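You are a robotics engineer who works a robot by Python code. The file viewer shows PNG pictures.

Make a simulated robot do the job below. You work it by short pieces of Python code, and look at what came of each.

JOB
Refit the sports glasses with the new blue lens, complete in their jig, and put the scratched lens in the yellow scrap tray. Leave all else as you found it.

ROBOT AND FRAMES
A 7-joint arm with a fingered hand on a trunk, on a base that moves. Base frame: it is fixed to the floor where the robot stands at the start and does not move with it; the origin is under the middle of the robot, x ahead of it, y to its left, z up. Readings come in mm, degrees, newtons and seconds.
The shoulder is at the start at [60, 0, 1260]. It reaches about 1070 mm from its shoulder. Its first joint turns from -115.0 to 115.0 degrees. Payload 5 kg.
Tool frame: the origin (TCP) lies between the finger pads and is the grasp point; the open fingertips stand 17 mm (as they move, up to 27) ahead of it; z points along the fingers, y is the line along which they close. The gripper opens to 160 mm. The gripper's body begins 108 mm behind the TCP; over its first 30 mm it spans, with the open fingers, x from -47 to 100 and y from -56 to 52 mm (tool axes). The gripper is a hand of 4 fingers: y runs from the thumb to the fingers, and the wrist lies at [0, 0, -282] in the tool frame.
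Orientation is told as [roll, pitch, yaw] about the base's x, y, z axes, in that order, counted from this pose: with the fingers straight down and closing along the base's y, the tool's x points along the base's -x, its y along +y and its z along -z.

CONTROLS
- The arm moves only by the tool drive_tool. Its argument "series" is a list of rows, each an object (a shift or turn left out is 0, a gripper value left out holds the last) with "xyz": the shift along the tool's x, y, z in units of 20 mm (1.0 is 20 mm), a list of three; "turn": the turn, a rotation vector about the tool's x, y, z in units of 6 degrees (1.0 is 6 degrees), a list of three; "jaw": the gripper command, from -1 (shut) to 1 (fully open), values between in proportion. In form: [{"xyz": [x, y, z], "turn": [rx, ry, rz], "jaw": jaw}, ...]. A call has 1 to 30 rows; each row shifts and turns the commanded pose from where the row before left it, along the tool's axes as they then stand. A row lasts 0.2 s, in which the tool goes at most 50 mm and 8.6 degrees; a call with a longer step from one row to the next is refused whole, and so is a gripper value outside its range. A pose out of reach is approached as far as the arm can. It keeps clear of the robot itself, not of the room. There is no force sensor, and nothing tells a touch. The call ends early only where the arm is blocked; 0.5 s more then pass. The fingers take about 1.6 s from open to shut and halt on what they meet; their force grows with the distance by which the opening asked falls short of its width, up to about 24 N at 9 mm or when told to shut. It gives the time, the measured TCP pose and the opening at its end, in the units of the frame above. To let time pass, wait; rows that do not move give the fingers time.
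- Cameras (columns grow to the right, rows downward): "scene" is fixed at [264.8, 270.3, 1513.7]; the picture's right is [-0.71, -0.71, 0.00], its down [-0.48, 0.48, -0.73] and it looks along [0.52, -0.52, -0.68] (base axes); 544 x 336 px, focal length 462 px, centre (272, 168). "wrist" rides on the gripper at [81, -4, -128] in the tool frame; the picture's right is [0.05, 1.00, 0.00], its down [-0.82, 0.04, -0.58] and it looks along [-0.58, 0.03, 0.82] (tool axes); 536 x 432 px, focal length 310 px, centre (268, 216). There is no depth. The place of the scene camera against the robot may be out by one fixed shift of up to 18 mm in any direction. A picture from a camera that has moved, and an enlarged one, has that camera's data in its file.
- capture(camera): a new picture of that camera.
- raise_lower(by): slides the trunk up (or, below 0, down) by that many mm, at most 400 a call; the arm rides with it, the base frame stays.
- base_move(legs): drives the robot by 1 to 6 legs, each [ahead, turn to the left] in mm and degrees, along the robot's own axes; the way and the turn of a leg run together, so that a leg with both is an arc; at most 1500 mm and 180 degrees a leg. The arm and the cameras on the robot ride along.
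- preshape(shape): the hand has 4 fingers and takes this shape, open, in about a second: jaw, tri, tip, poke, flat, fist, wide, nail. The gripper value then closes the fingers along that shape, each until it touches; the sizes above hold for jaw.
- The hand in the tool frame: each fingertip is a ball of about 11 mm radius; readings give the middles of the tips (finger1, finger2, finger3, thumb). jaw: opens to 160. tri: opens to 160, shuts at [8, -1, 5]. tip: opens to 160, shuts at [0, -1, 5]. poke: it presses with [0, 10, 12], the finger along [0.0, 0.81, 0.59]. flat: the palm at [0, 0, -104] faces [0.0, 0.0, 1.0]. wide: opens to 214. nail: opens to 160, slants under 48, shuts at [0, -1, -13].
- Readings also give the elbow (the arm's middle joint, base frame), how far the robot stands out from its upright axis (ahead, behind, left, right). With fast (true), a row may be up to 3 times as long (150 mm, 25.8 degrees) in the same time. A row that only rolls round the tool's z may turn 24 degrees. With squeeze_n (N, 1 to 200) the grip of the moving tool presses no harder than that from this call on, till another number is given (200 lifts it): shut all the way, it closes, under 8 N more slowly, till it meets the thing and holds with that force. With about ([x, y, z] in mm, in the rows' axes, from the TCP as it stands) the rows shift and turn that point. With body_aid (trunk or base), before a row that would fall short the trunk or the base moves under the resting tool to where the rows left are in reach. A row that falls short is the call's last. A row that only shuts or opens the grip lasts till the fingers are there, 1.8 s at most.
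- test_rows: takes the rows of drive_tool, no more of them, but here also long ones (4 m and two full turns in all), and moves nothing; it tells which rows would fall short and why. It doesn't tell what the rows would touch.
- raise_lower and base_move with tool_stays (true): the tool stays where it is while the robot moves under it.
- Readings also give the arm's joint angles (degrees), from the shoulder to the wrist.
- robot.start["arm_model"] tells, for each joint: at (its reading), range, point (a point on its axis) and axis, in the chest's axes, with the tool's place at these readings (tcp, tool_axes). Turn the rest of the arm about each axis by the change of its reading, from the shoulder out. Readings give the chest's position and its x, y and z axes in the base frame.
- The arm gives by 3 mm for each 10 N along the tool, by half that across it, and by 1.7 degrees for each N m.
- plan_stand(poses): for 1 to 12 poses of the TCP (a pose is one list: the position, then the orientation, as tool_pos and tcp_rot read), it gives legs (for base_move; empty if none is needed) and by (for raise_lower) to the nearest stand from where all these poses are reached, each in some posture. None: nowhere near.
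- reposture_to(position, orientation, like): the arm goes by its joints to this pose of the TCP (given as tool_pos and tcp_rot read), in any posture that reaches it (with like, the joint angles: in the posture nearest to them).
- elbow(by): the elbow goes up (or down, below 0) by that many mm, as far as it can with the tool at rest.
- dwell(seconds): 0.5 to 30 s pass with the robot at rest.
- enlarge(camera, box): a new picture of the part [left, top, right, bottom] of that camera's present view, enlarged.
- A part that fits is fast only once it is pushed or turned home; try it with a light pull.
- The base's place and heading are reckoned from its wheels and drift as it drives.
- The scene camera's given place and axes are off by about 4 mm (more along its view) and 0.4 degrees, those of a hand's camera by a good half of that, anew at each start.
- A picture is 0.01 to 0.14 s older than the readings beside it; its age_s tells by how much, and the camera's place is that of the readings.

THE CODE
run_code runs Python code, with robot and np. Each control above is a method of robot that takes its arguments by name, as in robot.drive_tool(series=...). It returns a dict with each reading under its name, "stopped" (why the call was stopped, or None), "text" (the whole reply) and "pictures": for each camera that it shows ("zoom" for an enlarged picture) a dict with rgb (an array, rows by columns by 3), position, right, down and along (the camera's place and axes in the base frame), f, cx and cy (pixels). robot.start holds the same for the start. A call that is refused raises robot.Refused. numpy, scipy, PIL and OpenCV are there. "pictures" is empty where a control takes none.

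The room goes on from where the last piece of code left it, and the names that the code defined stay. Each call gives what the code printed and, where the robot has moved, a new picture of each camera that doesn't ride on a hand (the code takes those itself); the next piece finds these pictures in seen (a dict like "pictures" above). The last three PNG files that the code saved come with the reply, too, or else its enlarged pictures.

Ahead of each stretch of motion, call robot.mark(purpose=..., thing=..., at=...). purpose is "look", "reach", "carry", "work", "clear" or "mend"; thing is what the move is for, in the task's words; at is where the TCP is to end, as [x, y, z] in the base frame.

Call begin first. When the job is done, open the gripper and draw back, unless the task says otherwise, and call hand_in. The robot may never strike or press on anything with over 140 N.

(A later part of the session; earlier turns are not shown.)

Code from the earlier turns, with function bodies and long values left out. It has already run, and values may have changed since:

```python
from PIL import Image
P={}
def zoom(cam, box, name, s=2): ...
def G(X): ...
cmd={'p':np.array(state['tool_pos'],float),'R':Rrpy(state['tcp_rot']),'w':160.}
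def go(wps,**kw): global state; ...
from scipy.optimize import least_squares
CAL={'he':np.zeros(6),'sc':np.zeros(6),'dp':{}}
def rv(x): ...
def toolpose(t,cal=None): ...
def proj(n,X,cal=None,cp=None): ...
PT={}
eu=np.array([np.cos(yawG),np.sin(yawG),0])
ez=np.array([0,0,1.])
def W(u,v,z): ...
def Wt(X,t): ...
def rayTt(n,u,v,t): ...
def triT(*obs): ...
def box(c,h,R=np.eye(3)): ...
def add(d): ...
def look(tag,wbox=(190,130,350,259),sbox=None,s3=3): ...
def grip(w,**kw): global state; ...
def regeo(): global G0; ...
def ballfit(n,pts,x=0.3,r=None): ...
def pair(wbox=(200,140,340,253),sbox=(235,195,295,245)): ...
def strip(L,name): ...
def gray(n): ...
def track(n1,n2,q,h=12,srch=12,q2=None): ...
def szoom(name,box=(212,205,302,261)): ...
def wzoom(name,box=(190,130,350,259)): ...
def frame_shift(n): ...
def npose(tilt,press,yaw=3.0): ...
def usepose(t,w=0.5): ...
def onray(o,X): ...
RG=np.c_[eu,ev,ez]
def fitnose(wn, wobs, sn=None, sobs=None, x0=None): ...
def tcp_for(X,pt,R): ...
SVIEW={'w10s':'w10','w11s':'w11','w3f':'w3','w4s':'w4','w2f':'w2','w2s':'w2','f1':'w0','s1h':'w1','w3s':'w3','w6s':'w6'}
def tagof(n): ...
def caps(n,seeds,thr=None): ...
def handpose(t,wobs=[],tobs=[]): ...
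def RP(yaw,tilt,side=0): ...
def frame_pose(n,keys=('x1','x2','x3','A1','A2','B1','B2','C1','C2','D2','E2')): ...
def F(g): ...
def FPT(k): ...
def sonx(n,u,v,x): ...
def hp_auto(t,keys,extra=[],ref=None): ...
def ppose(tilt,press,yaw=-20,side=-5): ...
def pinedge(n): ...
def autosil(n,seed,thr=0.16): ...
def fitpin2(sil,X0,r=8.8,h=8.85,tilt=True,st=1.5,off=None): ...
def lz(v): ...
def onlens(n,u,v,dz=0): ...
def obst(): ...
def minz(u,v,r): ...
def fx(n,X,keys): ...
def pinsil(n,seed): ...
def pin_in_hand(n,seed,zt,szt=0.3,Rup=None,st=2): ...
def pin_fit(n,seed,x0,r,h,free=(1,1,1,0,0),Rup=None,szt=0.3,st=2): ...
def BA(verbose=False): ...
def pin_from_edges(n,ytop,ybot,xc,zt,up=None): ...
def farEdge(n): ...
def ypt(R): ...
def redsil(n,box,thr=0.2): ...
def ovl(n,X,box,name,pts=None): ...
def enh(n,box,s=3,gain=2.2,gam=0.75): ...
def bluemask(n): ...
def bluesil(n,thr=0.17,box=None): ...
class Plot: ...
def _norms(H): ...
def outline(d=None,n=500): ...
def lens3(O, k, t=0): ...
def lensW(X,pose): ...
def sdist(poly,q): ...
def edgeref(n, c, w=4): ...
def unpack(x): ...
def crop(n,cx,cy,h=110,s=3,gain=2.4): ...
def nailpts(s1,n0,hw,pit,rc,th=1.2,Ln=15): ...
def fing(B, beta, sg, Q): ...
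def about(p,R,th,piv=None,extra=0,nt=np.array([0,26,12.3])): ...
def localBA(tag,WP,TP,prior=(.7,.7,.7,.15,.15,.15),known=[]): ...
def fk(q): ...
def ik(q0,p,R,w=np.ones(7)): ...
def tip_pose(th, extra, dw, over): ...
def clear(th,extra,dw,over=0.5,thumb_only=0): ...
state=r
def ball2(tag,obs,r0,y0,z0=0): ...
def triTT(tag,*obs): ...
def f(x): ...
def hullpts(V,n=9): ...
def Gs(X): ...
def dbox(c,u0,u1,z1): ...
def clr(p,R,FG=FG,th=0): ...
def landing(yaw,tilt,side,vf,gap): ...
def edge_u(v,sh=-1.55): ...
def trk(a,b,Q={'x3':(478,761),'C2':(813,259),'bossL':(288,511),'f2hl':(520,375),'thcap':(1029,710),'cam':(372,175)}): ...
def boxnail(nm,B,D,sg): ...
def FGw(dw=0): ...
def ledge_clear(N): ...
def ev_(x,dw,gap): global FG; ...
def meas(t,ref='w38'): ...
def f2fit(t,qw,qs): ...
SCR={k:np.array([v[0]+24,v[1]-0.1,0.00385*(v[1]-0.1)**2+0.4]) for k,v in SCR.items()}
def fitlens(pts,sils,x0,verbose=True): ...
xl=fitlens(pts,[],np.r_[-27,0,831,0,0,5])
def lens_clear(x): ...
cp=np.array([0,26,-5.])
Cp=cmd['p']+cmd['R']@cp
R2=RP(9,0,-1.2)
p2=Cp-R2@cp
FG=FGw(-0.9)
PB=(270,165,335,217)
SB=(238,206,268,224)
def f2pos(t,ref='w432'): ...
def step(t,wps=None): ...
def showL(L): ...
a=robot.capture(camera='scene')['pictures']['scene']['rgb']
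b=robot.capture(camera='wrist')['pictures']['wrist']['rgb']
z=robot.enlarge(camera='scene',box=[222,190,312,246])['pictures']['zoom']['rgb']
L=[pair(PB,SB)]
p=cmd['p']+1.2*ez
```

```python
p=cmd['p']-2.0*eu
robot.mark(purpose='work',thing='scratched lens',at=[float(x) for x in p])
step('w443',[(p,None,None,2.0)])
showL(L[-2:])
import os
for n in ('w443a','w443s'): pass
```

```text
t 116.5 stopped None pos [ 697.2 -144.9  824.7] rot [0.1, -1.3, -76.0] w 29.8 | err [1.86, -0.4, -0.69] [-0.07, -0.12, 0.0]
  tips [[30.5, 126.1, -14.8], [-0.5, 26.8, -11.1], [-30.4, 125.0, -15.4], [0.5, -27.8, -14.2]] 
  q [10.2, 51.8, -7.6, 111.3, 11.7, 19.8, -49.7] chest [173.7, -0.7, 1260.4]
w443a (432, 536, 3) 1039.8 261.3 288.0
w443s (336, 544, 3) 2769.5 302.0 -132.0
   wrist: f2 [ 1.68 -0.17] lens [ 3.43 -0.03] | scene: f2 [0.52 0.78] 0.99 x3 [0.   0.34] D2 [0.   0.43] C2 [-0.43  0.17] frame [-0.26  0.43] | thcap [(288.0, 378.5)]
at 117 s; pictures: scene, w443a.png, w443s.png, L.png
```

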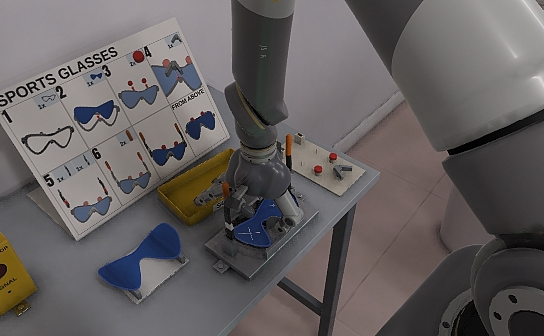

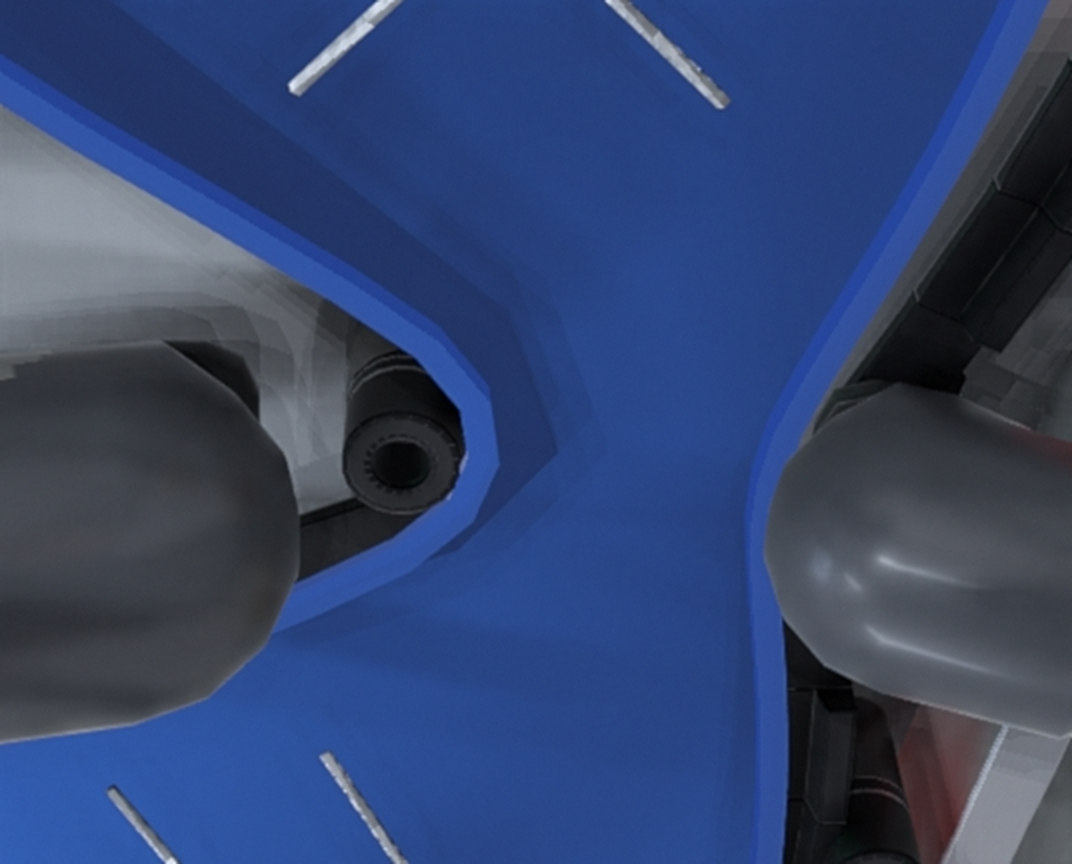

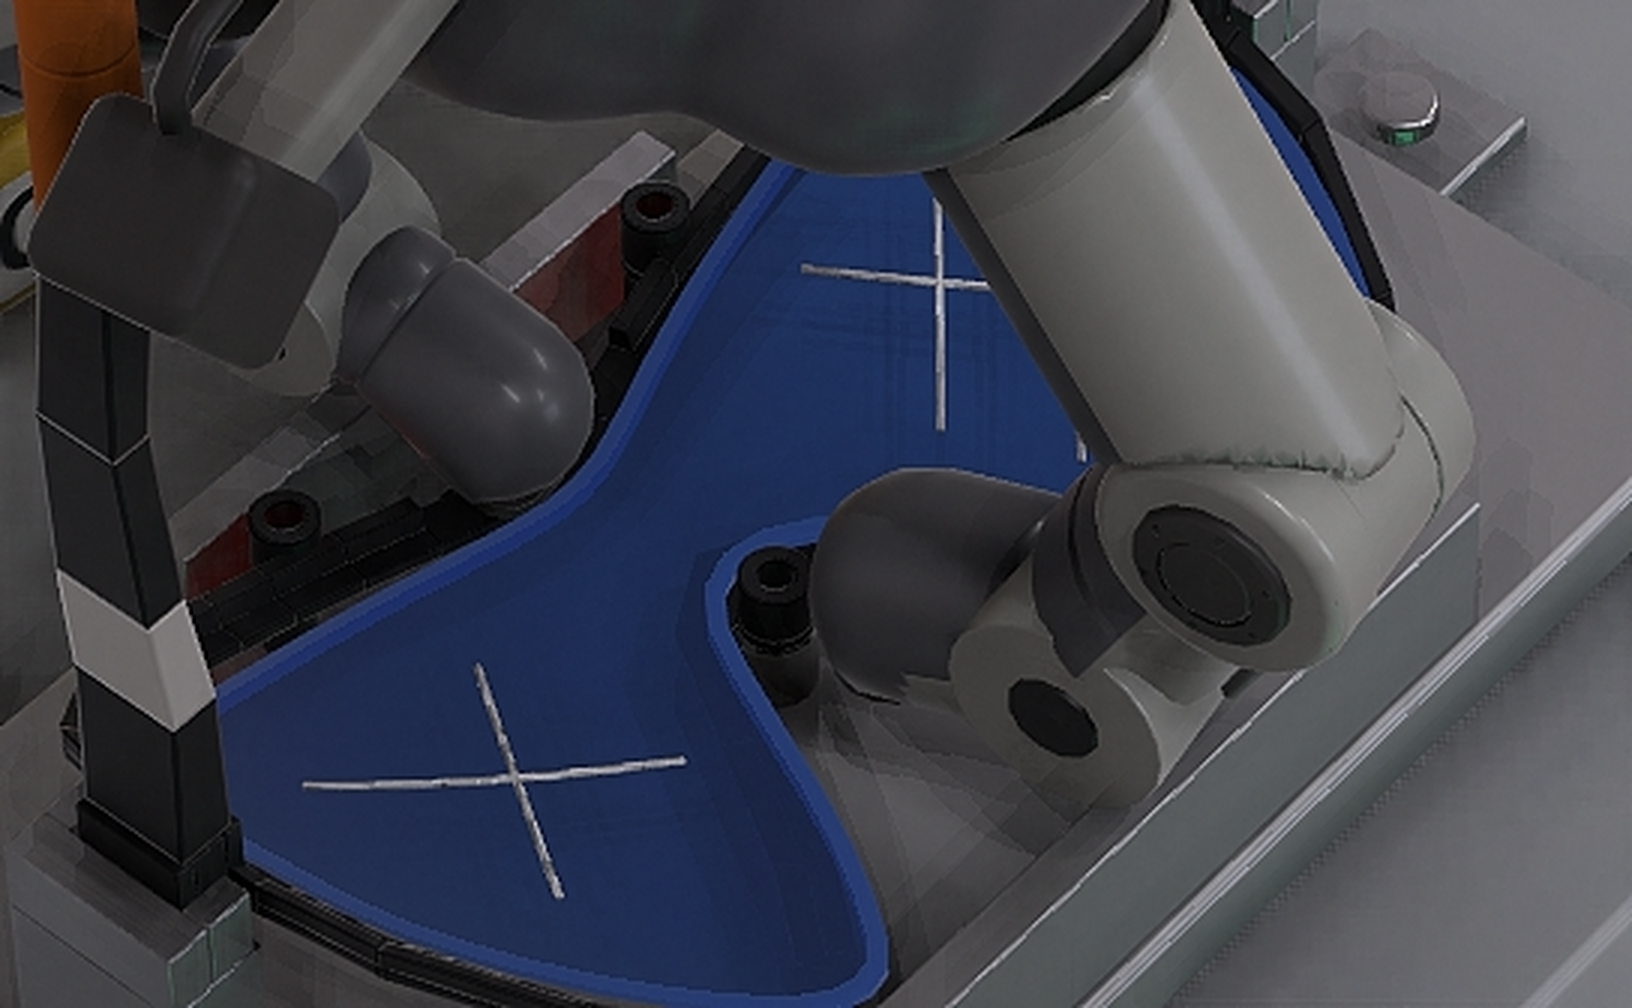

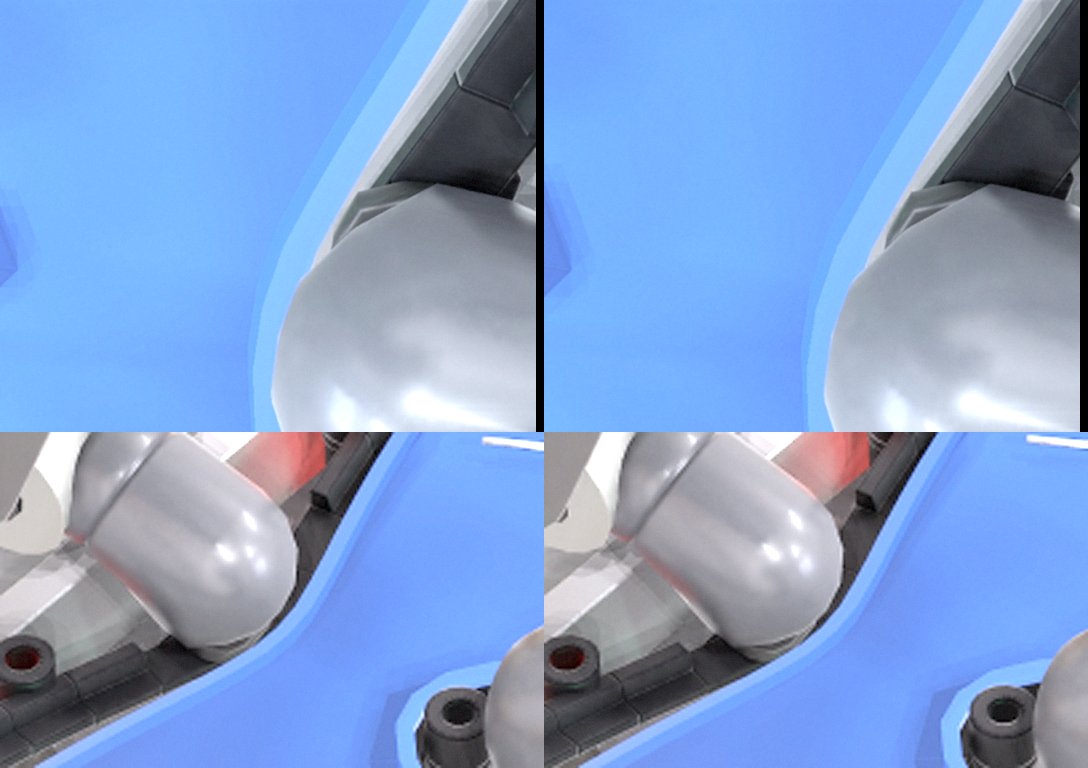

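```python
p=cmd['p']+2.0*ez+0.3*eu
robot.mark(purpose='work',thing='scratched lens',at=[float(x) for x in p])
step('w444',[(p,None,None,1.0)])
showL(L[-2:])
```

```text
t 117.6 stopped None pos [ 695.7 -144.   827.3] rot [0.0, -1.2, -76.1] w 27.6 | err [0.06, 0.47, -0.09] [-0.0, 0.0, -0.1]
  tips [[30.5, 126.1, -14.8], [0.3, 21.8, -13.4], [-30.4, 125.0, -15.4], [0.5, -27.8, -14.2]] 
  q [10.1, 51.5, -7.7, 111.6, 11.6, 19.9, -49.7] chest [173.2, -0.7, 1260.4]
w444a (432, 536, 3) 1039.8 261.3 288.0
w444s (336, 544, 3) 2769.5 302.0 -132.0
   wrist: f2 [-2.52  1.54] lens [1.61 2.8 ] | scene: f2 [6.47 1.29] 0.98 x3 [ 1.98 -5.43] D2 [ 3.79 -1.21] C2 [ 4.74 -1.47] frame [-1.64  1.55] | thcap [(287.3, 379.3)]
at 118 s; pictures: scene, w444a.png, w444s.png, L.png
```

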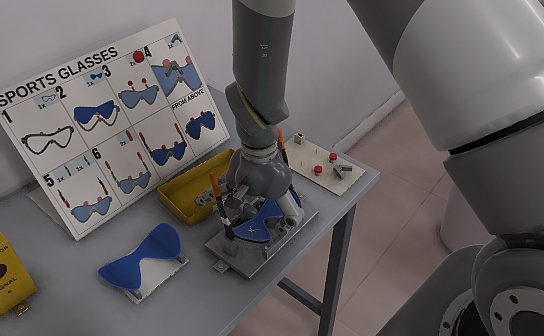

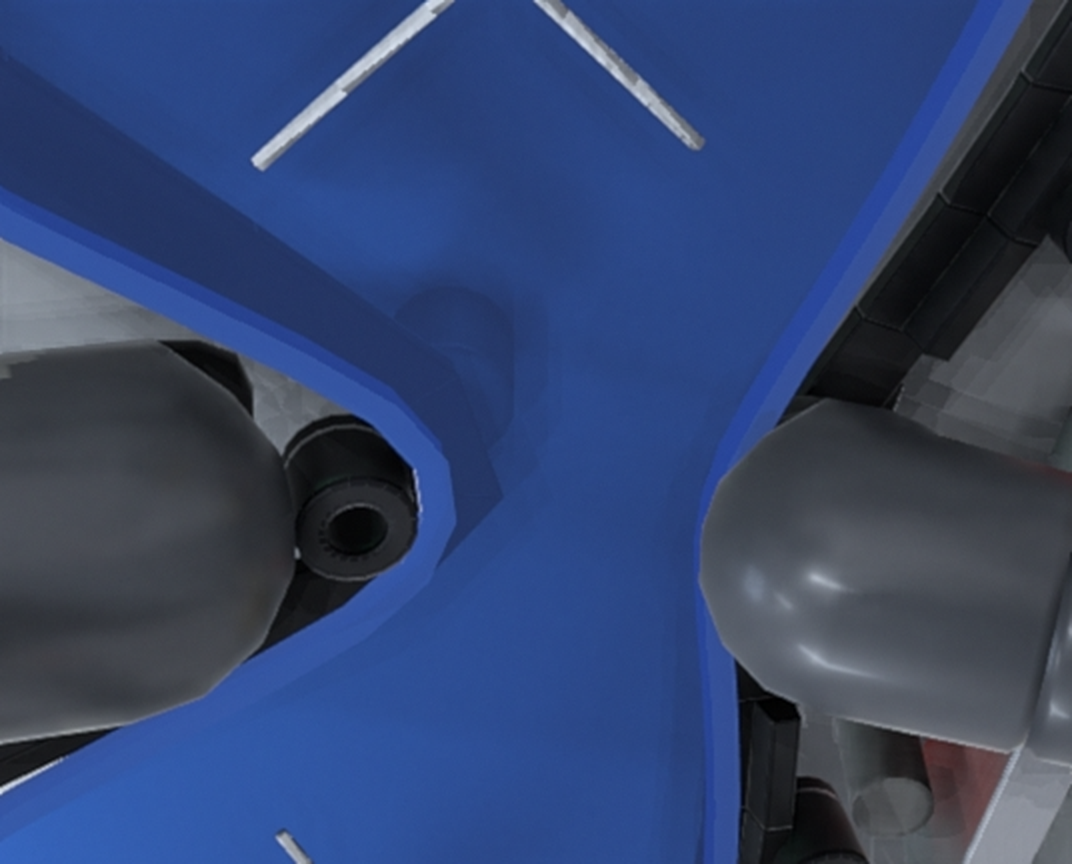

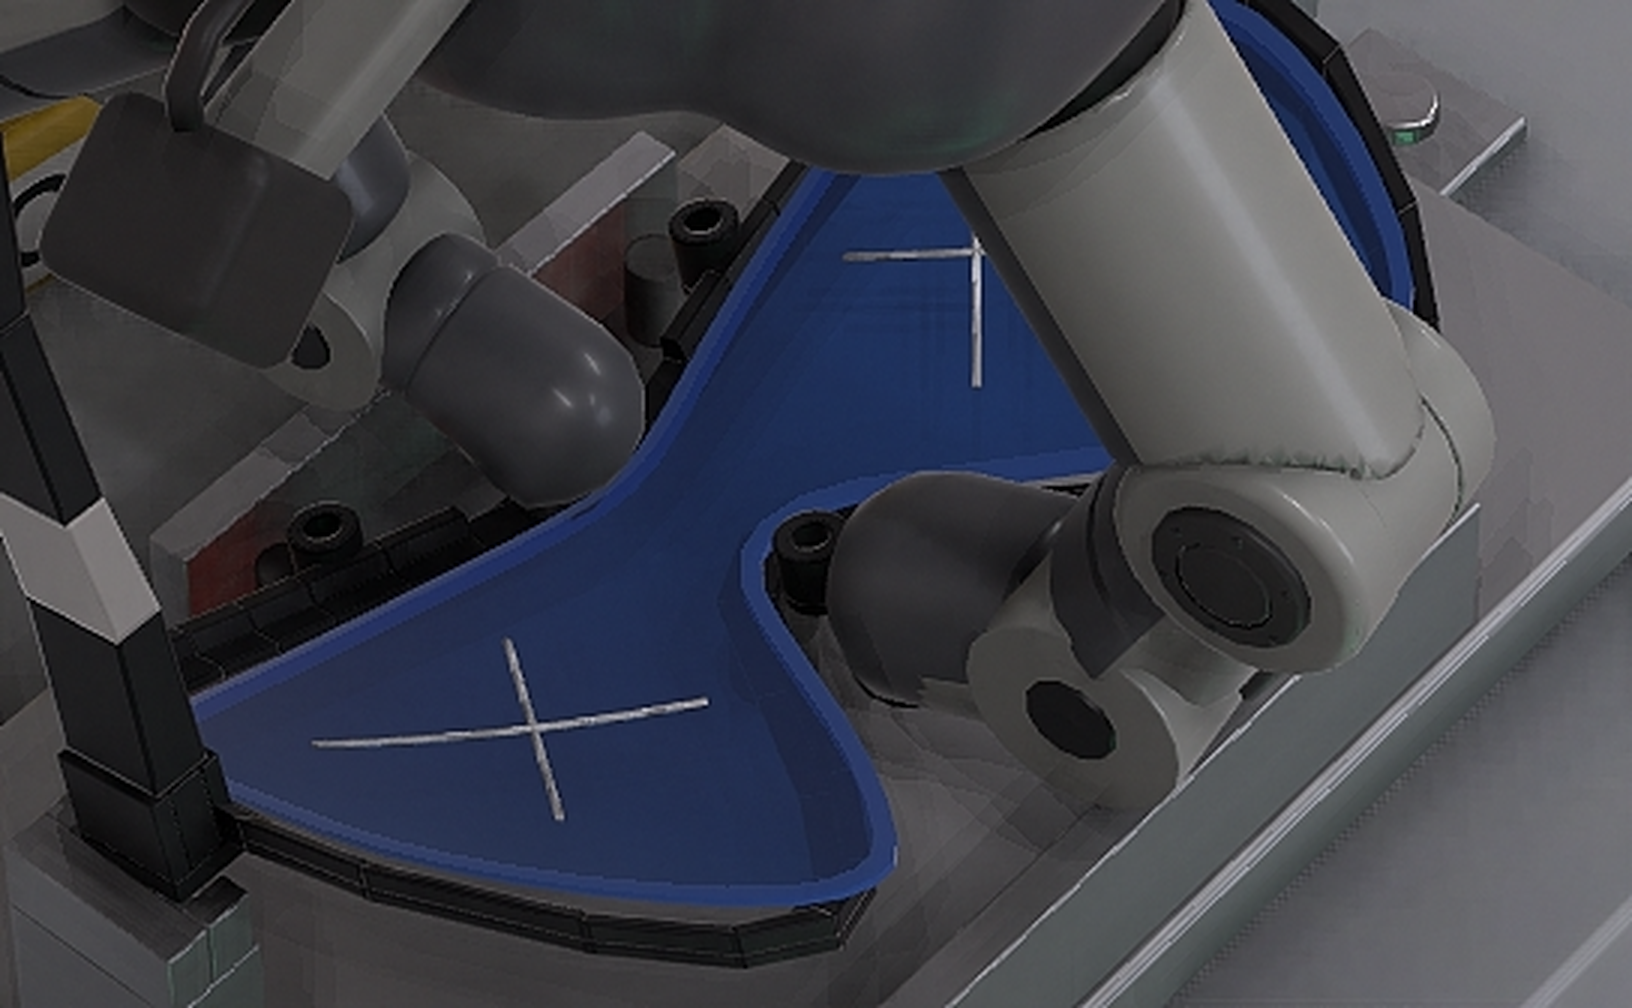

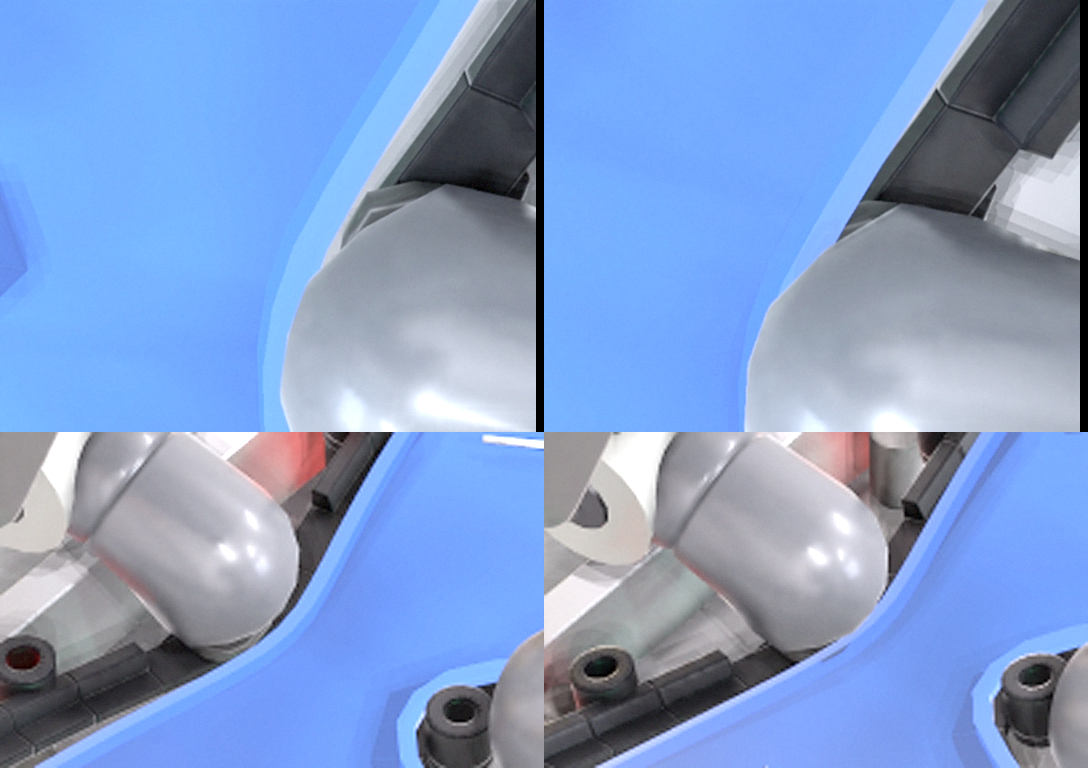

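```python
def shot(cam,box,name,s=2,gain=1.6):
    p=zoom(cam,list(box),name,s)
    im=np.array(Image.open(name+'.png')).astype(float)
    Image.fromarray(np.clip((im/255*gain)**0.8*255,0,255).astype(np.uint8)).save(name+'_e.png')
    os.utime(name+'_e.png')
    return p
a=shot('scene',(195,120,335,290),'w444t',3); SVIEW['w444t']='w444'
b=robot.capture(camera='wrist')['pictures']['wrist']['rgb']
Image.fromarray(np.clip((b/255*1.6)**0.8*255,0,255).astype(np.uint8)).resize((1072,864),Image.LANCZOS).save('B.png')
c=shot('scene',(215,222,275,259),'w444u',3); SVIEW['w444u']='w444'
for n in ('w444t_e.png','B.png','w444u_e.png'): Image.open(n).copy().save(n)
```

```text
w444t (336, 544, 3) 912.3 285.8 94.9
w444u (336, 544, 3) 4185.0 516.8 -489.3
at 118 s; pictures: w444t_e.png, B.png, w444u_e.png
```

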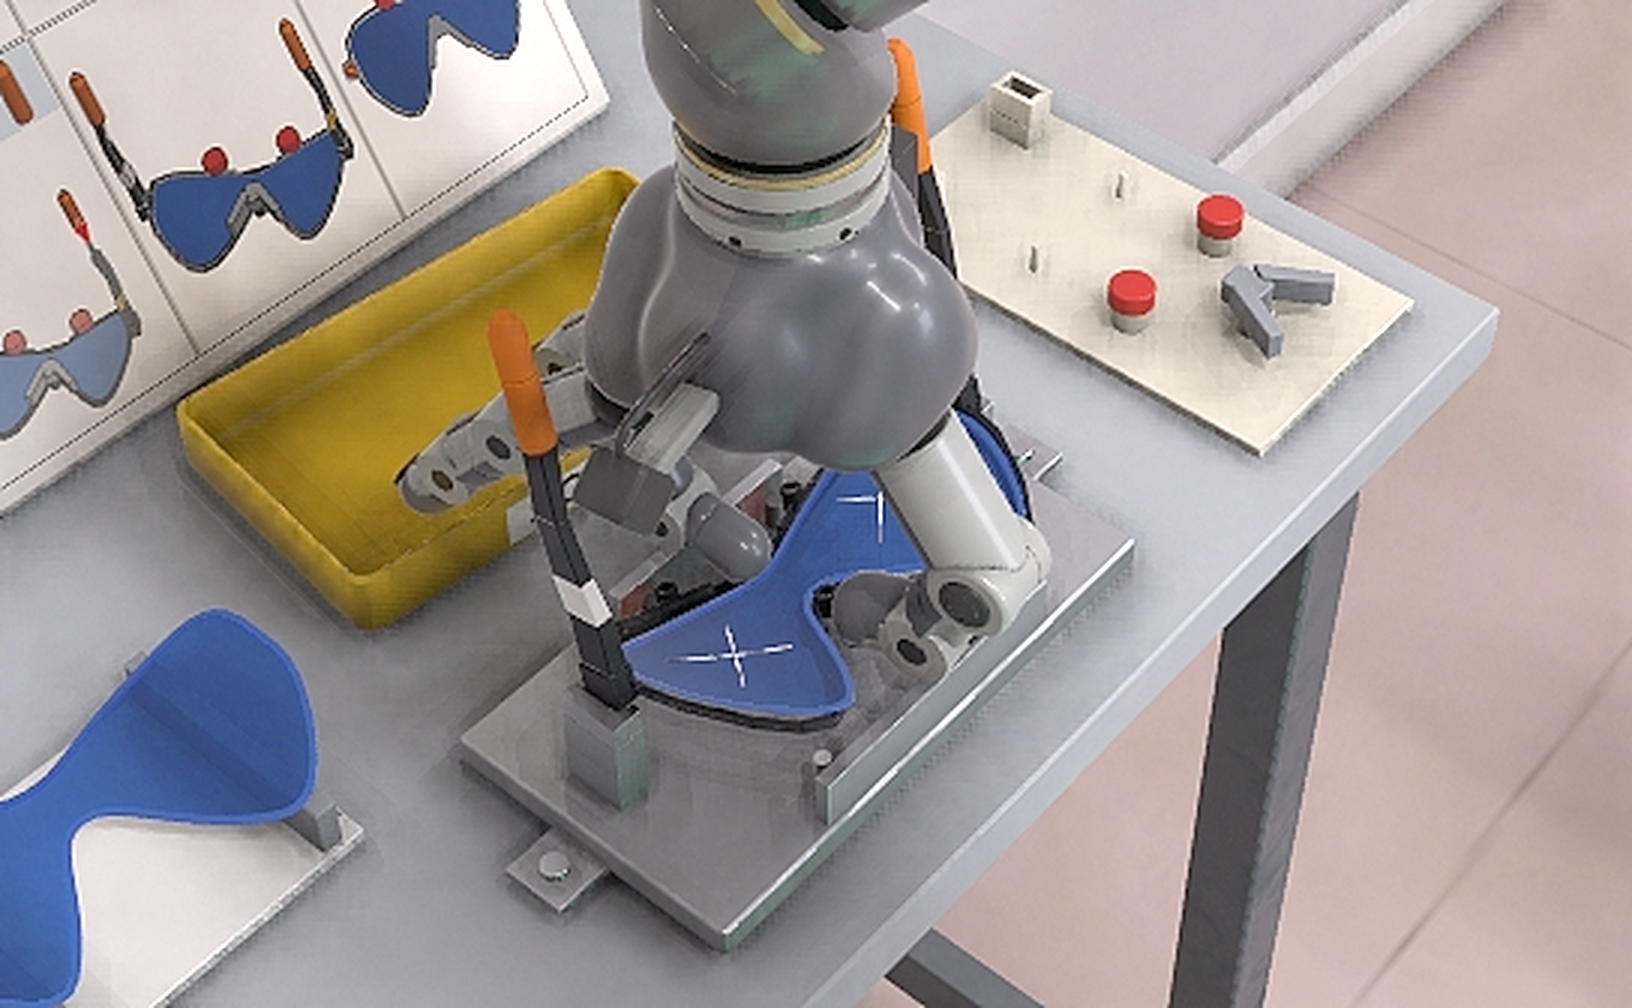

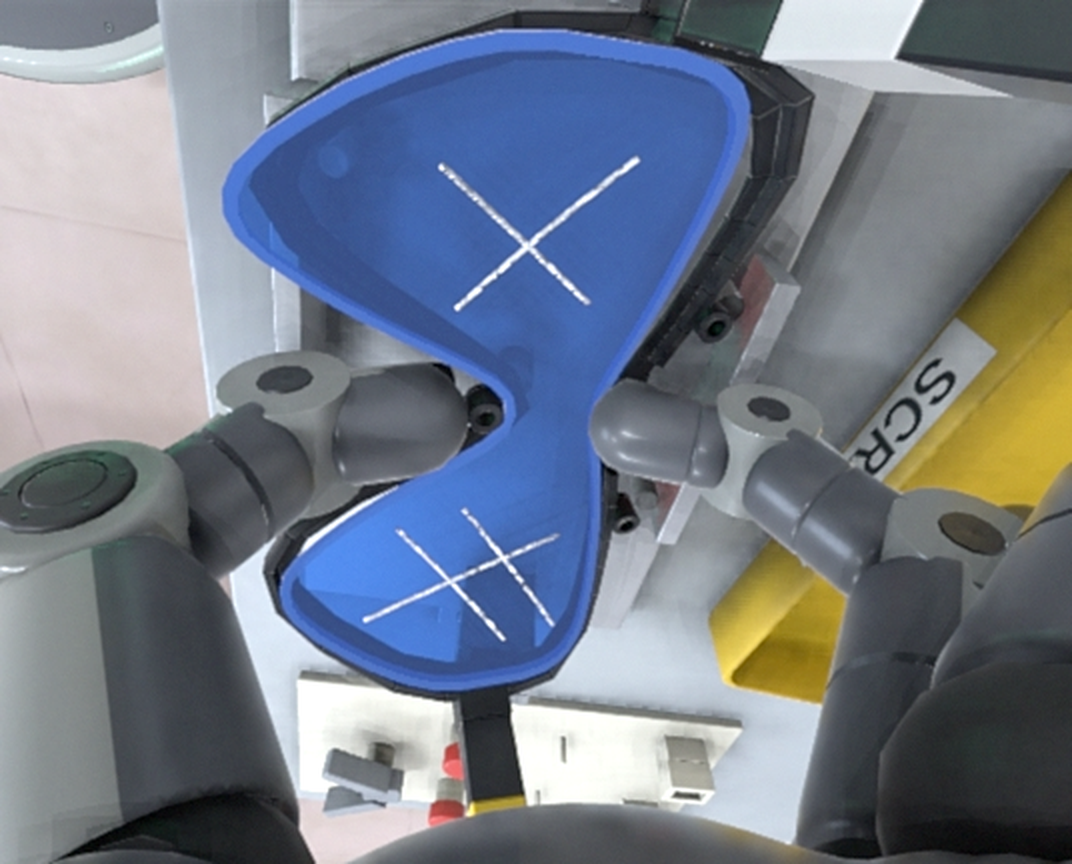

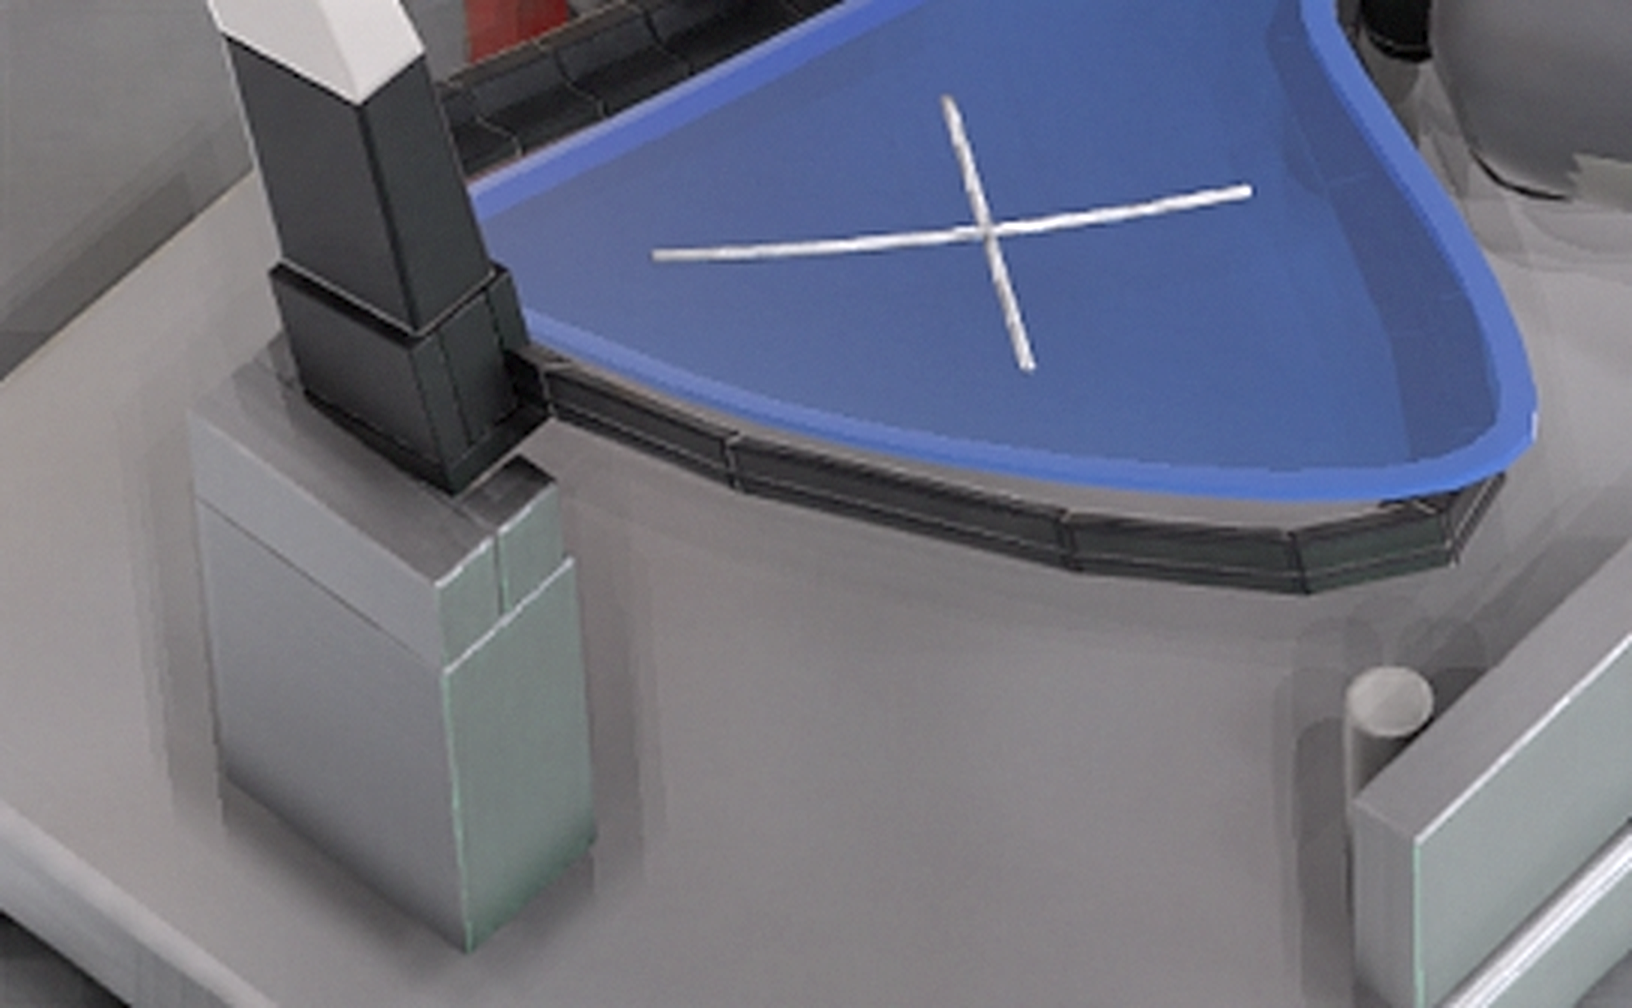

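```python
print(P['w444'].get('s'),P['w443'].get('s'))
print(CAL['dp'].keys())
# frame points: seated coordinates
FP={'nb':W(-44.3,0.5,834.7),'pl':W(-0.8,30.2,838),'pr':W(-0.5,-30,838)}
for n in ('w443s','w443a','w444s','w444a','w444'):
    print(n,{k:np.round(proj(n,X),1) for k,X in FP.items()})
print(caps('w443s',[(772,575,15),(284,515,15),(654,206,15)]))
print(caps('w444s',[(807,535,15),(320,524,15),(703,217,15)]))
print(caps('w443a',[(402,462,26)]),caps('w444a',[(357,528,26)]))
```

```text
2 2
dict_keys(['w0', 'w1', 'w2', 'w3', 'w4', 'w6', 'w10', 'w11', 'w12', 'w15', 'w16', 'w18', 'w19', 'w20', 'w22', 'w28', 'w31', 'w32', 'w34', 'w35', 'w36', 'w38', 'w41', 'w42', 'w432'])
w443s {'nb': array([775.7, 571.7]), 'pl': array([287.4, 511.4]), 'pr': array([656.9, 199.9])}
w443a {'nb': array([419.3, 476.9]), 'pl': array([1185.3,  237.9]), 'pr': array([893.1, 905.6])}
w444s {'nb': array([775.7, 571.7]), 'pl': array([287.4, 511.4]), 'pr': array([656.9, 199.9])}
w444a {'nb': array([427. , 465.9]), 'pl': array([1180.9,  229.3]), 'pr': array([894.2, 890.5])}
w444 {'nb': array([507.4, 399.1]), 'pl': array([732.6, 328.5]), 'pr': array([647. , 525.9])}
[(776.5, 572.9), (285.4, 513.7), (655.2, 204.4)]
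[(811.6, 533.3), (322.3, 524.3), (702.8, 218.1)]
[(400.0, 466.9)] [(355.0, 533.4)]
at 118 s; pictures: none, as the robot has not moved
```

```python
print({k:np.round(G(v),1) if np.linalg.norm(v)>400 else np.round(v,1) for k,v in PT.items()})
im=np.array(Image.open('w444.png')) if os.path.exists('w444.png') else None
print(None if im is None else im.shape)
```

```text
{'sockF': array([ -66.5, -224.9,  821.4]), 'sockR': array([ -29.5, -253. ,  821.5]), 'sockL': array([ -29.4, -197. ,  821.4]), 'hc1': array([-103.9, -276.3,  810. ]), 'hc2': array([-103.8, -173.3,  809.6]), 'hc3': array([  95.2, -173.4,  809.5]), 'x1': array([-45.8, -46.2, 839.2]), 'x2': array([-32.2, -41.3, 837.5]), 'x3': array([-38.3,  42.6, 837.6]), 'A1': array([-59.2, -29.9, 834.7]), 'A2': array([-31.2, -63.9, 846.7]), 'B1': array([-43.1, -25.9, 833.7]), 'B2': array([-17.2, -62.1, 845.7]), 'C1': array([-67.3, -53.9, 842.2]), 'C2': array([-17.1, -36. , 835.9]), 'D1': array([-55.3,  56.3, 843.2]), 'D2': array([-23.1,  30.1, 834.4]), 'E1': array([-25. ,  60.2, 844.5]), 'E2': array([-49.2,  28.3, 833.9]), 'redR': array([  0. , -30. , 845.2]), 'redL': array([ -0. ,  30. , 845.2]), 'topR': array([-34.4, -79.8, 993.2]), 'fwall': array([-96.4, -54.7, 836.3]), 'rect': array([  80.8, -197.9,  832.8]), 'boss': array([-43.3,   0.5, 834. ]), 'T:f2cap': array([ 10.7,  34.7, -15.6]), 'T:thcap': array([ 13.3, -29.6, -22.2]), 'T:f2open': array([ 10.5,  86.5, -22.5]), 'T:f1open': array([ 41. ,  87.2, -22.8]), 'T:Ltto': array([ 21.6, -23.2,  -4.3]), 'wallB': array([ 10.6, -39.9, 833.5]), 'wallF': array([  5.6, -39.8, 833.7]), 'bossR': array([ -0. , -30.5, 837.1]), 'T:nailc': array([ -0.1, -25.5,   9.6]), 'jigc': array([ -97.8, -103.9,  815.8]), 'boss2': array([-44.3,   0.4, 834.5]), 'wallLB': array([ 11.5,  39.7, 831.3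]), 'pinL2': array([ -0.6,  29.9, 845.5]), 'x1c': array([-45.7, -47.4, 839. ]), 'x2c': array([-31.9, -42.8, 837.1]), 'D2c': array([-23.2,  28.7, 833.8]), 'T:th22': array([ 13.3, -35.7, -22.4]), 'T:f22': array([ 10.9,  43.6, -16.7])}
(864, 1072, 3)
at 118 s; pictures: none, as the robot has not moved
```

```python
LP=[('D1','w444s',559,820),('D2','w444s',508,639),('E1','w444s',313,744),('E2','w444s',708,702),('x3','w444s',535,729),('C2','w444s',845,258),('B1','w444s',976,386),('x2','w444s',976,253),
    ('D1','w444',440,165),('D2','w444',588,302),('E1','w444',638,159),('E2','w444',457,309),('x3','w444',527,246),('A1','w444',400,531),('A2','w444',503,639),('B1','w444',463,511),('B2','w444',553,626),('C1','w444',364,621),('C2','w444',558,536),('x1','w444',449,582),('x2','w444',502,559),
    ('D2','w444a',701,147),('E2','w444a',256,165)]
FO=[('nb','w444s',811.6,533.3),('pl','w444s',322.3,524.3),('pr','w444s',702.8,218.1),('nb','w444a',355,533.4),('pl','w444',714,326),('pr','w444',626,521),('tl','w444t',504,318),('tr','w444t',897,44)]
FS={'nb':np.array([-44.3,0.5,834.6]),'pl':np.array([-0.6,30.1,837.8]),'pr':np.array([-0.3,-30.2,837.5]),'tl':np.array([-33.4,81.9,991]),'tr':np.array([-34.4,-79.8,991.])}
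H0p=np.array([-33.,0,850])
def frameW(X,x): 
    Y=H0p+x[:3]+(np.array(X,float)-H0p)@rv(x[3:6]).T
    return W(0,0,0)+Y@RG.T
print(W(1,2,3), W(0,0,0)+np.array([1,2,3])@RG.T)
KO=[('fwall','w444',228,596)][:0]
def jfit(tag,LP,FO,KO=[],xl0=None,xf0=None):
    usepose(tag)
    def f(x):
        cal={'he':CAL['he'],'sc':CAL['sc'],'dp':dict(CAL['dp'],**{tag:x[:6]})}
        r=[(proj(n,lensW(SCR[k][None],x[6:12]),cal)[0]-(u,v))/2 for k,n,u,v in LP]
        r+=[(proj(n,frameW(FS[k],x[12:18]),cal)-(u,v))/(2 if k[0]!='t' else 4) for k,n,u,v in FO]
        r+=[(proj(n,PT[k],cal)-(u,v))/2 for k,n,u,v in KO]
        r.append(x[:6]/np.array([.8,.8,.8,.15,.15,.15])); r.append(x[6:]*1e-5); return np.concatenate(r)
    s=least_squares(f,np.r_[np.zeros(6),xl if xl0 is None else xl0,np.zeros(6) if xf0 is None else xf0],loss='soft_l1',f_scale=1.5)
    C=np.sqrt(np.diag(np.linalg.pinv(s.jac.T@s.jac))); CAL['dp'][tag]=s.x[:6]
    print('hand',G(toolpose(tag)[0]),s.x[:6]); print('lens',s.x[6:12],C[6:12]); print('frame',s.x[12:],C[12:]); print(np.round(s.fun[:-18]*2,0))
    return s.x[6:12],s.x[12:]
xl2,xf2=jfit('w444',LP,FO)
for k in FS: print(k,G(frameW(FS[k],xf2)))
for nm,X in (('back',[11.8,0,0]),('apex',[-12,0,0]),('tipL',[-62.5,46,8.5]),('tipR',[-62.5,-46,8.5])):
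    print(nm,G(lensW(np.array([X],float),xl2)[0]))
print(state['fingertips'])
```

```text
[ 734.55 -140.84    3.  ] [ 734.55 -140.84    3.  ]
hand [-38.69   1.73 827.11] [-0.64 -0.34 -0.23 -0.02 -0.06  0.04]
lens [-34.41   1.6  839.31   0.53  15.4    3.02] [0.42 0.47 0.69 0.17 0.35 0.12]
frame [-2.26  0.26  7.78 -0.06 12.43 -1.31] [0.45 0.52 0.75 0.28 0.32 0.24]
[ 2. -2. -1.  2. -1. -0. -0.  1. -2. -1. -0. -2.  2.  1.  1. -2.  1.  0.  0.  2.  0.  0. -1. -0.  1.  0. -3. -2.  1.  1.  1. -2.  0. -0.  1.  0.  2. -1.  2.
  0.  1. -0. -3. -0.  0. -1. -2.  1.  1.  1. -0.  1. -0.  0.  1.  2.  1.  5.  1. -1. -2.  3.]
nb [-49.59   1.04 845.17]
pl [ -5.57  29.63 838.79]
pr [ -6.7  -30.66 838.65]
tl [ -3.47  81.96 995.27]
tr [ -8.08 -79.68 996.07]
back [-23.05   2.23 836.18]
apex [-45.96   0.96 842.49]
tipL [-94.66  44.18 864.82]
tipR [-89.98 -47.68 863.34]
[[30.5, 126.1, -14.8], [0.3, 21.8, -13.4], [-30.4, 125.0, -15.4], [0.5, -27.8, -14.2]]
at 118 s; pictures: none, as the robot has not moved
```

```python
def step2(t,wps=None,**kw):
    if wps: go(wps,**kw)
    look(t,wbox=(190,130,350,259),sbox=(222,190,312,246)); SVIEW[t+'s']=t; usepose(t); L.append(pair(PB,SB))
p=cmd['p']+2.5*eu
robot.mark(purpose='mend',thing='frame back into its jig',at=[float(x) for x in p+4*eu])
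step2('w445',[(p,None,None,1.25)])
showL(L[-2:])
```

```text
t 118.5 stopped None pos [ 695.9 -144.   826.4] rot [0.0, -1.3, -76.0] w 28.2 | err [-2.23, 0.25, -0.99] [-0.1, -0.02, 0.0]
  tips [[30.5, 126.1, -14.8], [-0.5, 22.2, -12.8], [-30.4, 125.0, -15.4], [0.5, -27.8, -14.2]] 
  q [10.1, 51.6, -7.7, 111.3, 11.5, 20.1, -49.7] chest [174.7, -1.0, 1258.7]
w445a (432, 536, 3) 1039.8 261.3 288.0
w445s (336, 544, 3) 2769.5 302.0 -132.0
at 119 s; pictures: scene, w445a.png, w445s.png, L.png
```

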